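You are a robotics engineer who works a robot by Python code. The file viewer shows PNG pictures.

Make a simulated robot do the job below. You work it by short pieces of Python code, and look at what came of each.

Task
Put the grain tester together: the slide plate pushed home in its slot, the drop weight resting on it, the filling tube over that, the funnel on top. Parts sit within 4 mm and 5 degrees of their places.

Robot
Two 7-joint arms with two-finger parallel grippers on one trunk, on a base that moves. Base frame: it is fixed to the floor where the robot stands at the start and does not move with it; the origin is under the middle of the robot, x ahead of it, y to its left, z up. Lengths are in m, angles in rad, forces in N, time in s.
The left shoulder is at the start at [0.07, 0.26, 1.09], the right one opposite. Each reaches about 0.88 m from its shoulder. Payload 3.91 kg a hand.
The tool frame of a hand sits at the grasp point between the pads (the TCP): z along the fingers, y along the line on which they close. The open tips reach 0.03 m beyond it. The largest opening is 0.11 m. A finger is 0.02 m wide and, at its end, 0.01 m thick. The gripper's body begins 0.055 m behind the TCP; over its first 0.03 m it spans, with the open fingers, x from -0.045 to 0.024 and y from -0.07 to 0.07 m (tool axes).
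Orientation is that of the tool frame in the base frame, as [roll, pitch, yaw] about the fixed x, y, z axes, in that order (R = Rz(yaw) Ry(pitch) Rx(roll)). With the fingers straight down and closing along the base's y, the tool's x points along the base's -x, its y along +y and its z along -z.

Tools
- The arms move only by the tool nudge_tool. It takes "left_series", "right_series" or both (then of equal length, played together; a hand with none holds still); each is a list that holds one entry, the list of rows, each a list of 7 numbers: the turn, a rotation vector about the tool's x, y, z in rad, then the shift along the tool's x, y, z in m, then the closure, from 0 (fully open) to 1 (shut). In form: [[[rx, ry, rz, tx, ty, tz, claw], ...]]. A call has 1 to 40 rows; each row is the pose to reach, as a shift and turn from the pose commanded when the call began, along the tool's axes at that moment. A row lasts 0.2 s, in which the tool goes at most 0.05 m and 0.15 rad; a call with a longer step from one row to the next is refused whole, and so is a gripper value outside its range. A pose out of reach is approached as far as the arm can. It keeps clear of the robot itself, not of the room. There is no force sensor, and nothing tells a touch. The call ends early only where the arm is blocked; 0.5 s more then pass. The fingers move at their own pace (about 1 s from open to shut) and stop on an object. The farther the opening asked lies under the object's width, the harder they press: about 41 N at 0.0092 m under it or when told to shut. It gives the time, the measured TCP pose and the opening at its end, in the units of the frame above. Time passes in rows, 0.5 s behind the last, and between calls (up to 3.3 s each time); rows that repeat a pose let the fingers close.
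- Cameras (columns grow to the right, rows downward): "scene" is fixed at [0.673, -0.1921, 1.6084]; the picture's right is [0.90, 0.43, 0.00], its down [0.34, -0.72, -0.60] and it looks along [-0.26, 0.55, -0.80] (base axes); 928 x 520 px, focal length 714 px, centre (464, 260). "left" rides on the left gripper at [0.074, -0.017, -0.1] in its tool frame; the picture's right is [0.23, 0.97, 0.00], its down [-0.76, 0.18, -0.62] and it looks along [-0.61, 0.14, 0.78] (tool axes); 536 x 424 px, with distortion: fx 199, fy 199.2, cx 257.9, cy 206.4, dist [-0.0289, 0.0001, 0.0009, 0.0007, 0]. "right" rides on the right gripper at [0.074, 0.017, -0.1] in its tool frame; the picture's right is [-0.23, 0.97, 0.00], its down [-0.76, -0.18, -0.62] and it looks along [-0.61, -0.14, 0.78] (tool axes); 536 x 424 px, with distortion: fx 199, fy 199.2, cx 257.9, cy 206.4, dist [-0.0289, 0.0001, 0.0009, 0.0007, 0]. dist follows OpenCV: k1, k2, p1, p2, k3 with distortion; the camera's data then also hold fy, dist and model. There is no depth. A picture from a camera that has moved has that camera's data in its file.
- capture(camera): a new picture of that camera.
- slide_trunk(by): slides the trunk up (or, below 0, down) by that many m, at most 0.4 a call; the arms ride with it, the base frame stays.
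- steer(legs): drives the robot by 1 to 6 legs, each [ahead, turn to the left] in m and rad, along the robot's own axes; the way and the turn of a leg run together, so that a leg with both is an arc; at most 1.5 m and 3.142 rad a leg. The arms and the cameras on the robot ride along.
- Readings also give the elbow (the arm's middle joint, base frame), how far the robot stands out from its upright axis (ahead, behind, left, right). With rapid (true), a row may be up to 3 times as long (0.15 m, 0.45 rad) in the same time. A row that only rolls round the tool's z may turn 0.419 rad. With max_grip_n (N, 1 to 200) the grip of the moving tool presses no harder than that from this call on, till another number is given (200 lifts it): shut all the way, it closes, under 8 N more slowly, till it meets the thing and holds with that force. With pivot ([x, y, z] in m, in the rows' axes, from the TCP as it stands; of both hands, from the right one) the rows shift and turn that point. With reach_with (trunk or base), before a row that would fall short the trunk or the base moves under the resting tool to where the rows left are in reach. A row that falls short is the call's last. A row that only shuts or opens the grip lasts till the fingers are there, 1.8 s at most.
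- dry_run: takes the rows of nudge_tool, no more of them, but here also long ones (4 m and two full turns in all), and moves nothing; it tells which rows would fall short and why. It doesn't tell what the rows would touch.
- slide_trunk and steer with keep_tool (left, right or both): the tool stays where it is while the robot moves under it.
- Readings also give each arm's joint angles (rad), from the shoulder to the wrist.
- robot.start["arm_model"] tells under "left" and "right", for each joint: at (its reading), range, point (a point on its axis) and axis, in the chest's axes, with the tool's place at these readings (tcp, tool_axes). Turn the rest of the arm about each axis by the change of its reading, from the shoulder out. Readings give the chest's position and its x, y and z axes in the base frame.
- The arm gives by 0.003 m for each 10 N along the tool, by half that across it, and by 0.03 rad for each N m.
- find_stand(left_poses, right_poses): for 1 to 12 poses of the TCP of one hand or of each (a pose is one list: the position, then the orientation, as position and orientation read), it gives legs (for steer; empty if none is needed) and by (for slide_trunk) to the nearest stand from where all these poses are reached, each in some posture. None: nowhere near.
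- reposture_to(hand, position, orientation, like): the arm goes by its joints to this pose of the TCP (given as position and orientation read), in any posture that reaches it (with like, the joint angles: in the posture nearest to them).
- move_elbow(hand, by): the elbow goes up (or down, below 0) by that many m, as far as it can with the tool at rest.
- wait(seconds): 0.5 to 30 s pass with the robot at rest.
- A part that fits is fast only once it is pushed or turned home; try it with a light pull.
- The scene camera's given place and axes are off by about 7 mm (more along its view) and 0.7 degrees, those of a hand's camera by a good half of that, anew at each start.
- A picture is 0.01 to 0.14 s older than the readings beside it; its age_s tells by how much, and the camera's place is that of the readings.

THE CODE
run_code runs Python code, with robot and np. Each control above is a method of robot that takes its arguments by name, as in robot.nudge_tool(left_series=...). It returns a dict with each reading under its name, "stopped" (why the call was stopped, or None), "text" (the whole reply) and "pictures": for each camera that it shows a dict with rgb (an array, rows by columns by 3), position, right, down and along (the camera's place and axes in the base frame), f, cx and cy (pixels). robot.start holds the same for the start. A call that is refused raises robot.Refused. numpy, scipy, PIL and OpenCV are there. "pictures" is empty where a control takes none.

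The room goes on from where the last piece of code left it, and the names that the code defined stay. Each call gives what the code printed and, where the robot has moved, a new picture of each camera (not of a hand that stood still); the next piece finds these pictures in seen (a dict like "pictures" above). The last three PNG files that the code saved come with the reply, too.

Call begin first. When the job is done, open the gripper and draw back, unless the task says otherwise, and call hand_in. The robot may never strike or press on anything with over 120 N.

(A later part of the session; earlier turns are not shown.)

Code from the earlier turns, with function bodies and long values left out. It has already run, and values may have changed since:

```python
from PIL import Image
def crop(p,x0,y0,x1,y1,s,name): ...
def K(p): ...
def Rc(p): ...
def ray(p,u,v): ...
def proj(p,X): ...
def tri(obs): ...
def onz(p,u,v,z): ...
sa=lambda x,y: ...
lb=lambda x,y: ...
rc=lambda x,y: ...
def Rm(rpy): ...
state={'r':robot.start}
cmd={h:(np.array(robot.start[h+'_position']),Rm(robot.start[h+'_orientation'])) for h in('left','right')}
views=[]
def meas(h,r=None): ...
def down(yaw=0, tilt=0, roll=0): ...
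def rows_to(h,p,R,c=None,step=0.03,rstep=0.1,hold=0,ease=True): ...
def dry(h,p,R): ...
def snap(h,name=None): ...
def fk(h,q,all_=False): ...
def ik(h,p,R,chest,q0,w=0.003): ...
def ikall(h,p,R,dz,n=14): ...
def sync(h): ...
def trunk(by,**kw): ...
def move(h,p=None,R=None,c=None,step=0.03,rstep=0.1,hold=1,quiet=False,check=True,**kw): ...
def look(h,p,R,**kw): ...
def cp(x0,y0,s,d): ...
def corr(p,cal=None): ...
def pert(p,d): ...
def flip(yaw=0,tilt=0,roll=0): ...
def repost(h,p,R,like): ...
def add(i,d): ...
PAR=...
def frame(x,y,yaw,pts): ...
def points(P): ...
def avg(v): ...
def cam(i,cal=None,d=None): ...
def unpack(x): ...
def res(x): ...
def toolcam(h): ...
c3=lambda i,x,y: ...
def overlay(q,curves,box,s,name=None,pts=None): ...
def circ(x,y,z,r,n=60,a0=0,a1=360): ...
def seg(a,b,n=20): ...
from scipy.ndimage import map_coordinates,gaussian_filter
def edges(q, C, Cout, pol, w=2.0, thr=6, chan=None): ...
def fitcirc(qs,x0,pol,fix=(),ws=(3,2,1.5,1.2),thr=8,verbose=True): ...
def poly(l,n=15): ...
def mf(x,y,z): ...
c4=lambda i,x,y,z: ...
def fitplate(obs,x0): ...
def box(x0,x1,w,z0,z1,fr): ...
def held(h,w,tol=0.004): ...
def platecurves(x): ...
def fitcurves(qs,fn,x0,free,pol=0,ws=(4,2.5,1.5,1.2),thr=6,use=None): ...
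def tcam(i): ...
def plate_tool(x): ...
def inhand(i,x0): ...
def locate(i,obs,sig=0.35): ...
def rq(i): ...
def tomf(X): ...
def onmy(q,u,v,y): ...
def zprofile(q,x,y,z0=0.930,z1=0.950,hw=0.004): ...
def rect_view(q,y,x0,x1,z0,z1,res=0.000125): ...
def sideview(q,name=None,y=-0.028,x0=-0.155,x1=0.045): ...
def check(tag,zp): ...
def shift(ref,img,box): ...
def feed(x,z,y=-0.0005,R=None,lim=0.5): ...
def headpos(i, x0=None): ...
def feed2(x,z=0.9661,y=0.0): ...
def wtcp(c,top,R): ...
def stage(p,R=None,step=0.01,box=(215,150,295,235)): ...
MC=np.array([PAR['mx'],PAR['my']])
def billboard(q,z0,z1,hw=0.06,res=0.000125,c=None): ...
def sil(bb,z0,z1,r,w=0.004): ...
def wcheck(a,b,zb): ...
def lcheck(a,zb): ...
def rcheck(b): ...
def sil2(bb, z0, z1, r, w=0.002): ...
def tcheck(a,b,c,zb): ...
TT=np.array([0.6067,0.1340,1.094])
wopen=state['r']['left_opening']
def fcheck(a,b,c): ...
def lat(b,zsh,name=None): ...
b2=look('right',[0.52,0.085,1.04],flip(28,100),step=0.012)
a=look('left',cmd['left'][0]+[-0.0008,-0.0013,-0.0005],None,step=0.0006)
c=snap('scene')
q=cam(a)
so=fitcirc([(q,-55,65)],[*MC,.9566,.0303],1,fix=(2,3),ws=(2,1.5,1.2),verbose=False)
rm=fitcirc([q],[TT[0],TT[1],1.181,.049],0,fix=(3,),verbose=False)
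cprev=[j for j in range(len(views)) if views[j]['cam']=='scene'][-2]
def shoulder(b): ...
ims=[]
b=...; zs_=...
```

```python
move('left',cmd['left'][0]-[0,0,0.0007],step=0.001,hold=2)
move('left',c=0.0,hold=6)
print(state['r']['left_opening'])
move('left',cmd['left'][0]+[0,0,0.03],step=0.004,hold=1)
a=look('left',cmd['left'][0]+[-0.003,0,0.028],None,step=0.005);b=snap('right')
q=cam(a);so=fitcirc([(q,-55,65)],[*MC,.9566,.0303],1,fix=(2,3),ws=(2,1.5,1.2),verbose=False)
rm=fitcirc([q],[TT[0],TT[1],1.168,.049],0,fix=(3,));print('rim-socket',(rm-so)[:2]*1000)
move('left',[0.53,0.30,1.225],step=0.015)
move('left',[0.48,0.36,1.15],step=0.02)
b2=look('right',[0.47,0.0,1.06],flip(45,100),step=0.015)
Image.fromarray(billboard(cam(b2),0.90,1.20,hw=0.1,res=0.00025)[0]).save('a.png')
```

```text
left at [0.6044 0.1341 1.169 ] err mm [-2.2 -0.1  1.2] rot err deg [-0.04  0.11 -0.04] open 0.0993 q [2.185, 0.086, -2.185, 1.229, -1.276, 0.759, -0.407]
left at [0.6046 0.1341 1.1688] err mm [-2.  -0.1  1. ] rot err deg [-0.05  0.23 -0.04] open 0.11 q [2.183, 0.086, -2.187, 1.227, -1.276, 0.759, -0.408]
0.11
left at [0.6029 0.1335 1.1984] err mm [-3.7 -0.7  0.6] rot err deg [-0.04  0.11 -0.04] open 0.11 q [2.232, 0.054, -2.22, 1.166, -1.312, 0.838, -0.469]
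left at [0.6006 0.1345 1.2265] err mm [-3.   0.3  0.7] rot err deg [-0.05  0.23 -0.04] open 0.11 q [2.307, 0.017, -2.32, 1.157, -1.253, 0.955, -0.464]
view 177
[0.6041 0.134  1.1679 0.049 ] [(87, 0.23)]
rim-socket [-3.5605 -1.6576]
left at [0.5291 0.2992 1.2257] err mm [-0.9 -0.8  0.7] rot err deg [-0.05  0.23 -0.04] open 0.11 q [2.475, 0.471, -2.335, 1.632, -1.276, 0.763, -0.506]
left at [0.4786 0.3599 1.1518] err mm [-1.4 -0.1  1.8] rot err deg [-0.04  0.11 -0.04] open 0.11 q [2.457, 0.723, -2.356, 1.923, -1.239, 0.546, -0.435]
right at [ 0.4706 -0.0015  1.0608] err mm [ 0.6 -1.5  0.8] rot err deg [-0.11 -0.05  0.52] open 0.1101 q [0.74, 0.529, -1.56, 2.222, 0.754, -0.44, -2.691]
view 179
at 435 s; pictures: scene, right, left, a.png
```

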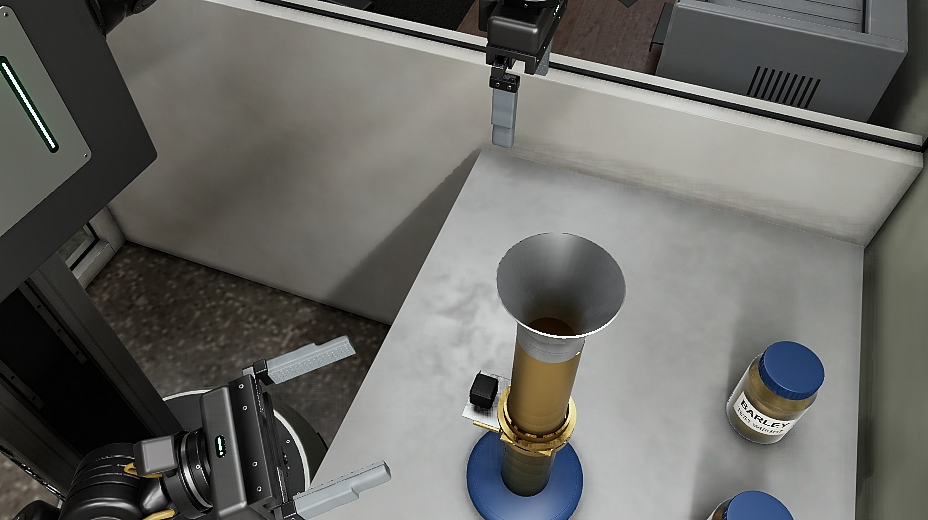

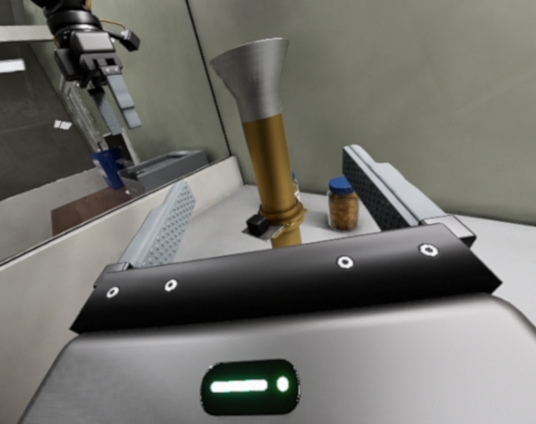

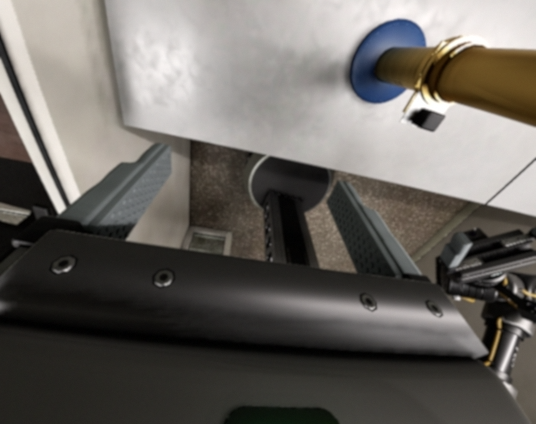

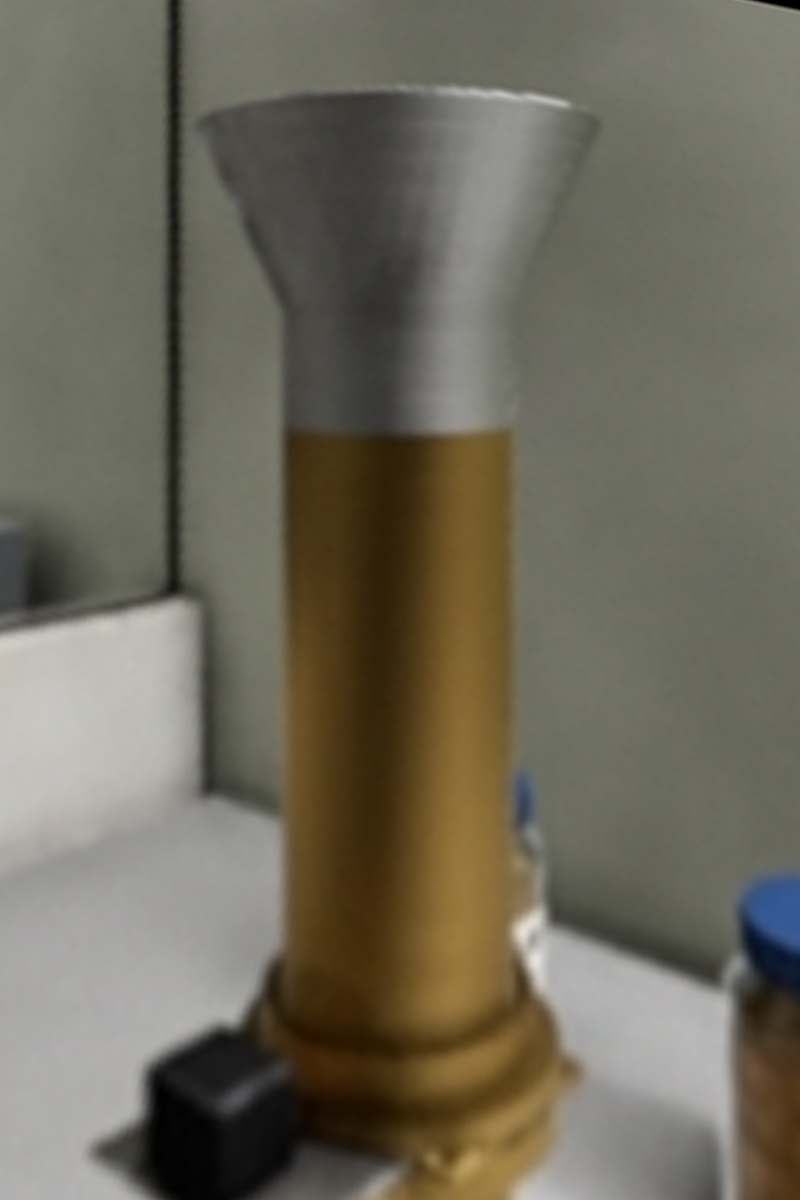

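```python
b3=look('right',[0.55,-0.06,1.05],flip(80,102),step=0.015)
state['r']=robot.wait(seconds=3);c=snap('scene')
for j in(b2,b3):
    bb=billboard(cam(j),0.93,1.19,hw=0.07);print('dir',bb[3])
    for nm,z0,z1,r in(('socket',.948,.954,.0335),('tube low',.97,.99,.0287),('tube mid',1.02,1.04,.0287),('tube top',1.075,1.09,.0287),('neck',1.098,1.118,.0288),('rim',1.163,1.166,.049)): print('  ',nm,sil(bb,z0,z1,r,.002))
Image.fromarray(billboard(cam(b3),0.90,1.20,hw=0.1,res=0.00025)[0]).save('a.png')
rm=fitcirc([cam(c)],[*MC,1.1675,.049],0,fix=(2,));print('rim in scene',tomf(rm[:3])*1000)
rm=fitcirc([cam(c),cam(a),cam(b2),cam(b3)],[*MC,1.1675,.049],0);print('rim, all',tomf(rm[:3])*1000)
ref=[j for j in range(101,len(views)) if views[j]['cam']=='scene'][0]
print('knob shift since release px',shift(views[ref]['rgb'],views[c]['rgb'],(455,368,497,428)),'jar',shift(views[0]['rgb'],views[c]['rgb'],(720,335,830,450)))
pw=fitcurves([cam(c)],platecurves,list(mf(-0.071,0,0)[:2])+[PAR['myaw'],.9377],[0,1],ws=(2,1.5,1.2),use=[5]);print('plate rear x',tomf([pw[0],pw[1],0])[0,0])
overlay(cam(c),[circ(*rm)],(440,220,650,520),4,'b.png');
```

```text
right at [ 0.5509 -0.061   1.051 ] err mm [ 0.9 -1.   1. ] rot err deg [-0.23 -0.09  0.35] open 0.1101 q [1.073, 0.703, -1.6, 1.689, 0.328, 0.518, -1.934]
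view 180
dir [ 0.7402 -0.6724]
   socket ctr -1.37 r 34.13 (-35.5 32.8)
   tube low ctr -0.81 r 28.19 (-29.0 27.4)
   tube mid ctr -0.25 r 28.13 (-28.4 27.9)
   tube top ctr -0.81 r 28.56 (-29.4 27.8)
   neck ctr -1.31 r 28.19 (-29.5 26.9)
   rim ctr 0.19 r 48.19 (-48.0 48.4)
dir [ 0.9807 -0.1953]
   socket ctr -0.06 r 34.31 (-34.4 34.3)
   tube low ctr -1.06 r 28.94 (-30.0 27.9)
   tube mid ctr -1.12 r 28.88 (-30.0 27.8)
   tube top ctr -1.31 r 28.69 (-30.0 27.4)
   neck ctr -1.75 r 29.00 (-30.7 27.3)
   rim ctr -1.06 r 48.94 (-50.0 47.9)
[0.6036 0.1336 1.1675 0.0488] [(85, 0.19)]
rim in scene [[  -2.8806   -0.726  1167.5   ]]
[0.6039 0.1339 1.1669 0.049 ] [(83, 0.3), (83, 0.27), (34, 0.32), (42, 0.63)]
rim, all [[  -2.5616   -0.4573 1166.9488]]
knob shift since release px (array([ 0.37, -0.01], dtype=float32), 0.913) jar (array([-0.01, -0.  ], dtype=float32), 1.0)
numpy/_core/fromnumeric.py:3860: RuntimeWarning: Mean of empty slice.
  return _methods._mean(a, axis=axis, dtype=dtype,
numpy/_core/_methods.py:144: RuntimeWarning: invalid value encountered in scalar divide
  ret = ret.dtype.type(ret / rcount)
[-2750.6932 26095.2674     0.1037     0.9377] 0 nan
plate rear x -34.00821023692333
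at 441 s; pictures: scene, right, a.png, b.png
```

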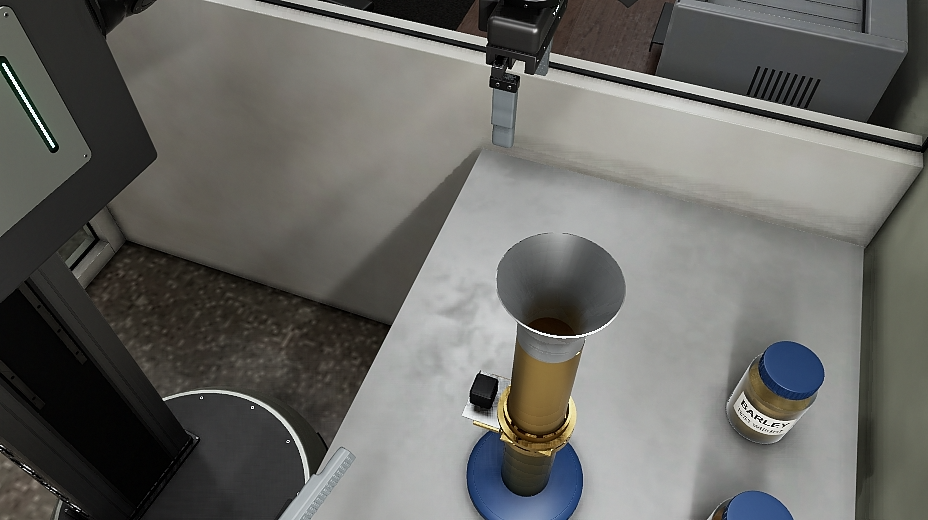

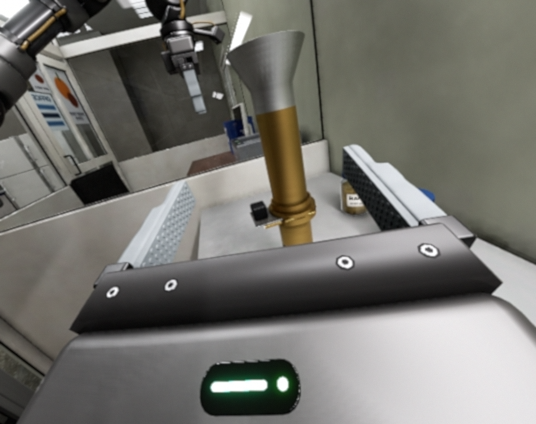

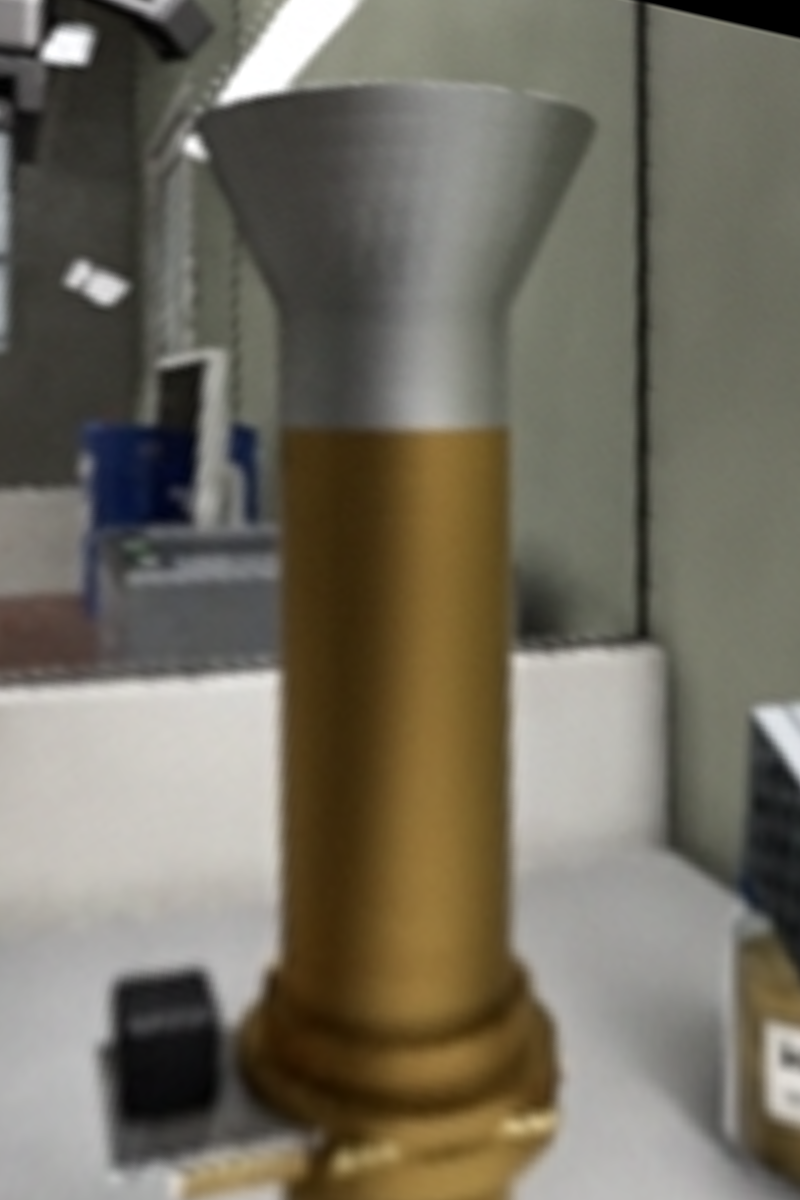

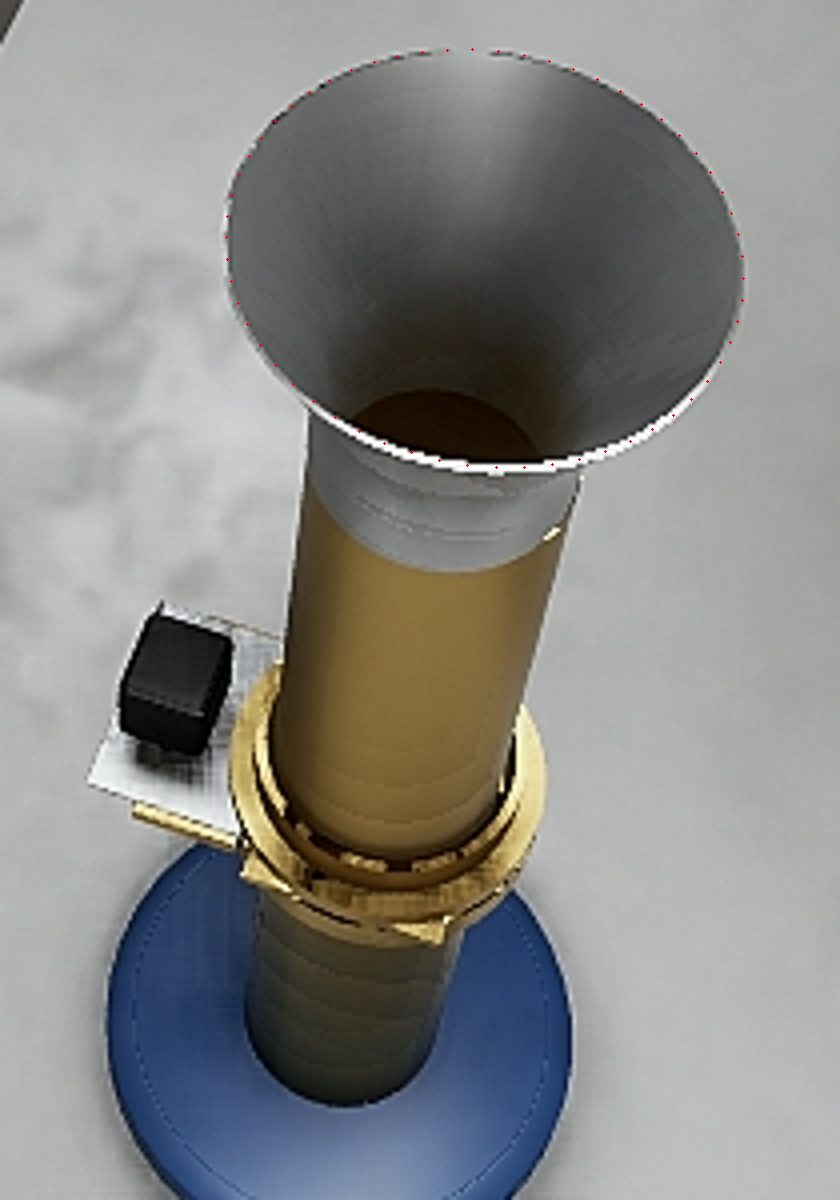

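```python
move('right',[0.49,-0.13,1.07],flip(70,100),step=0.02)
print(state['r']['left_opening'],state['r']['right_opening'])
```

```text
right at [ 0.4908 -0.1321  1.0723] err mm [ 0.8 -2.1  2.3] rot err deg [-0.2  -0.26  0.54] open 0.1101 q [1.038, 0.986, -1.634, 2.046, 0.382, 0.3, -2.035]
0.11 0.1101
at 443 s; pictures: scene, right
```

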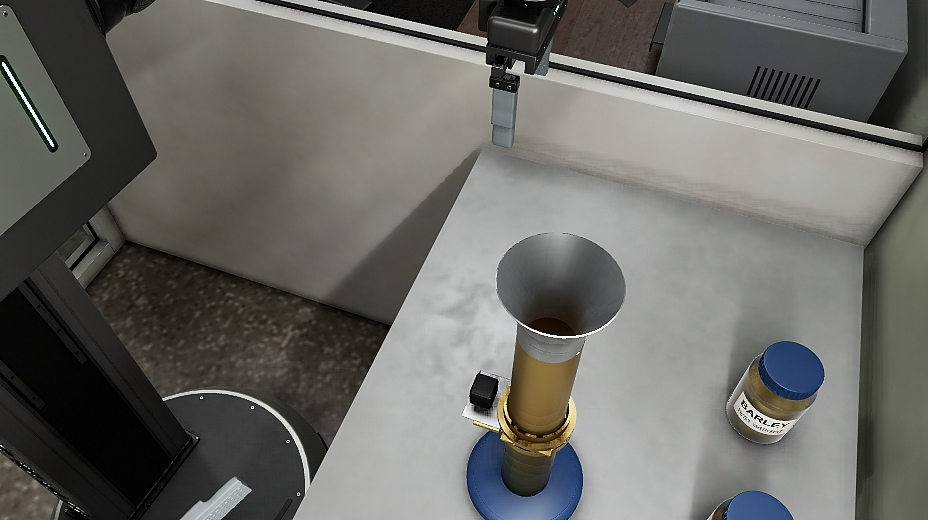

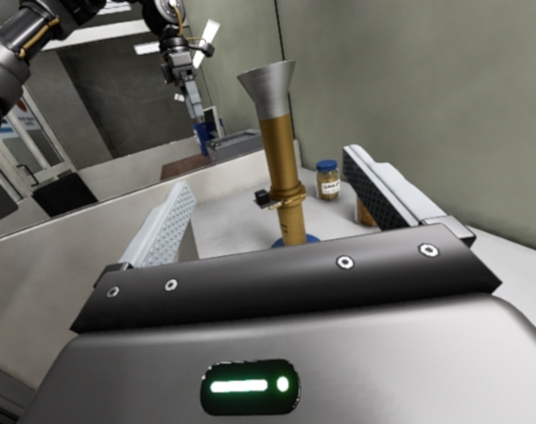

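Request:
hand_in()

```text
Handed in.
```

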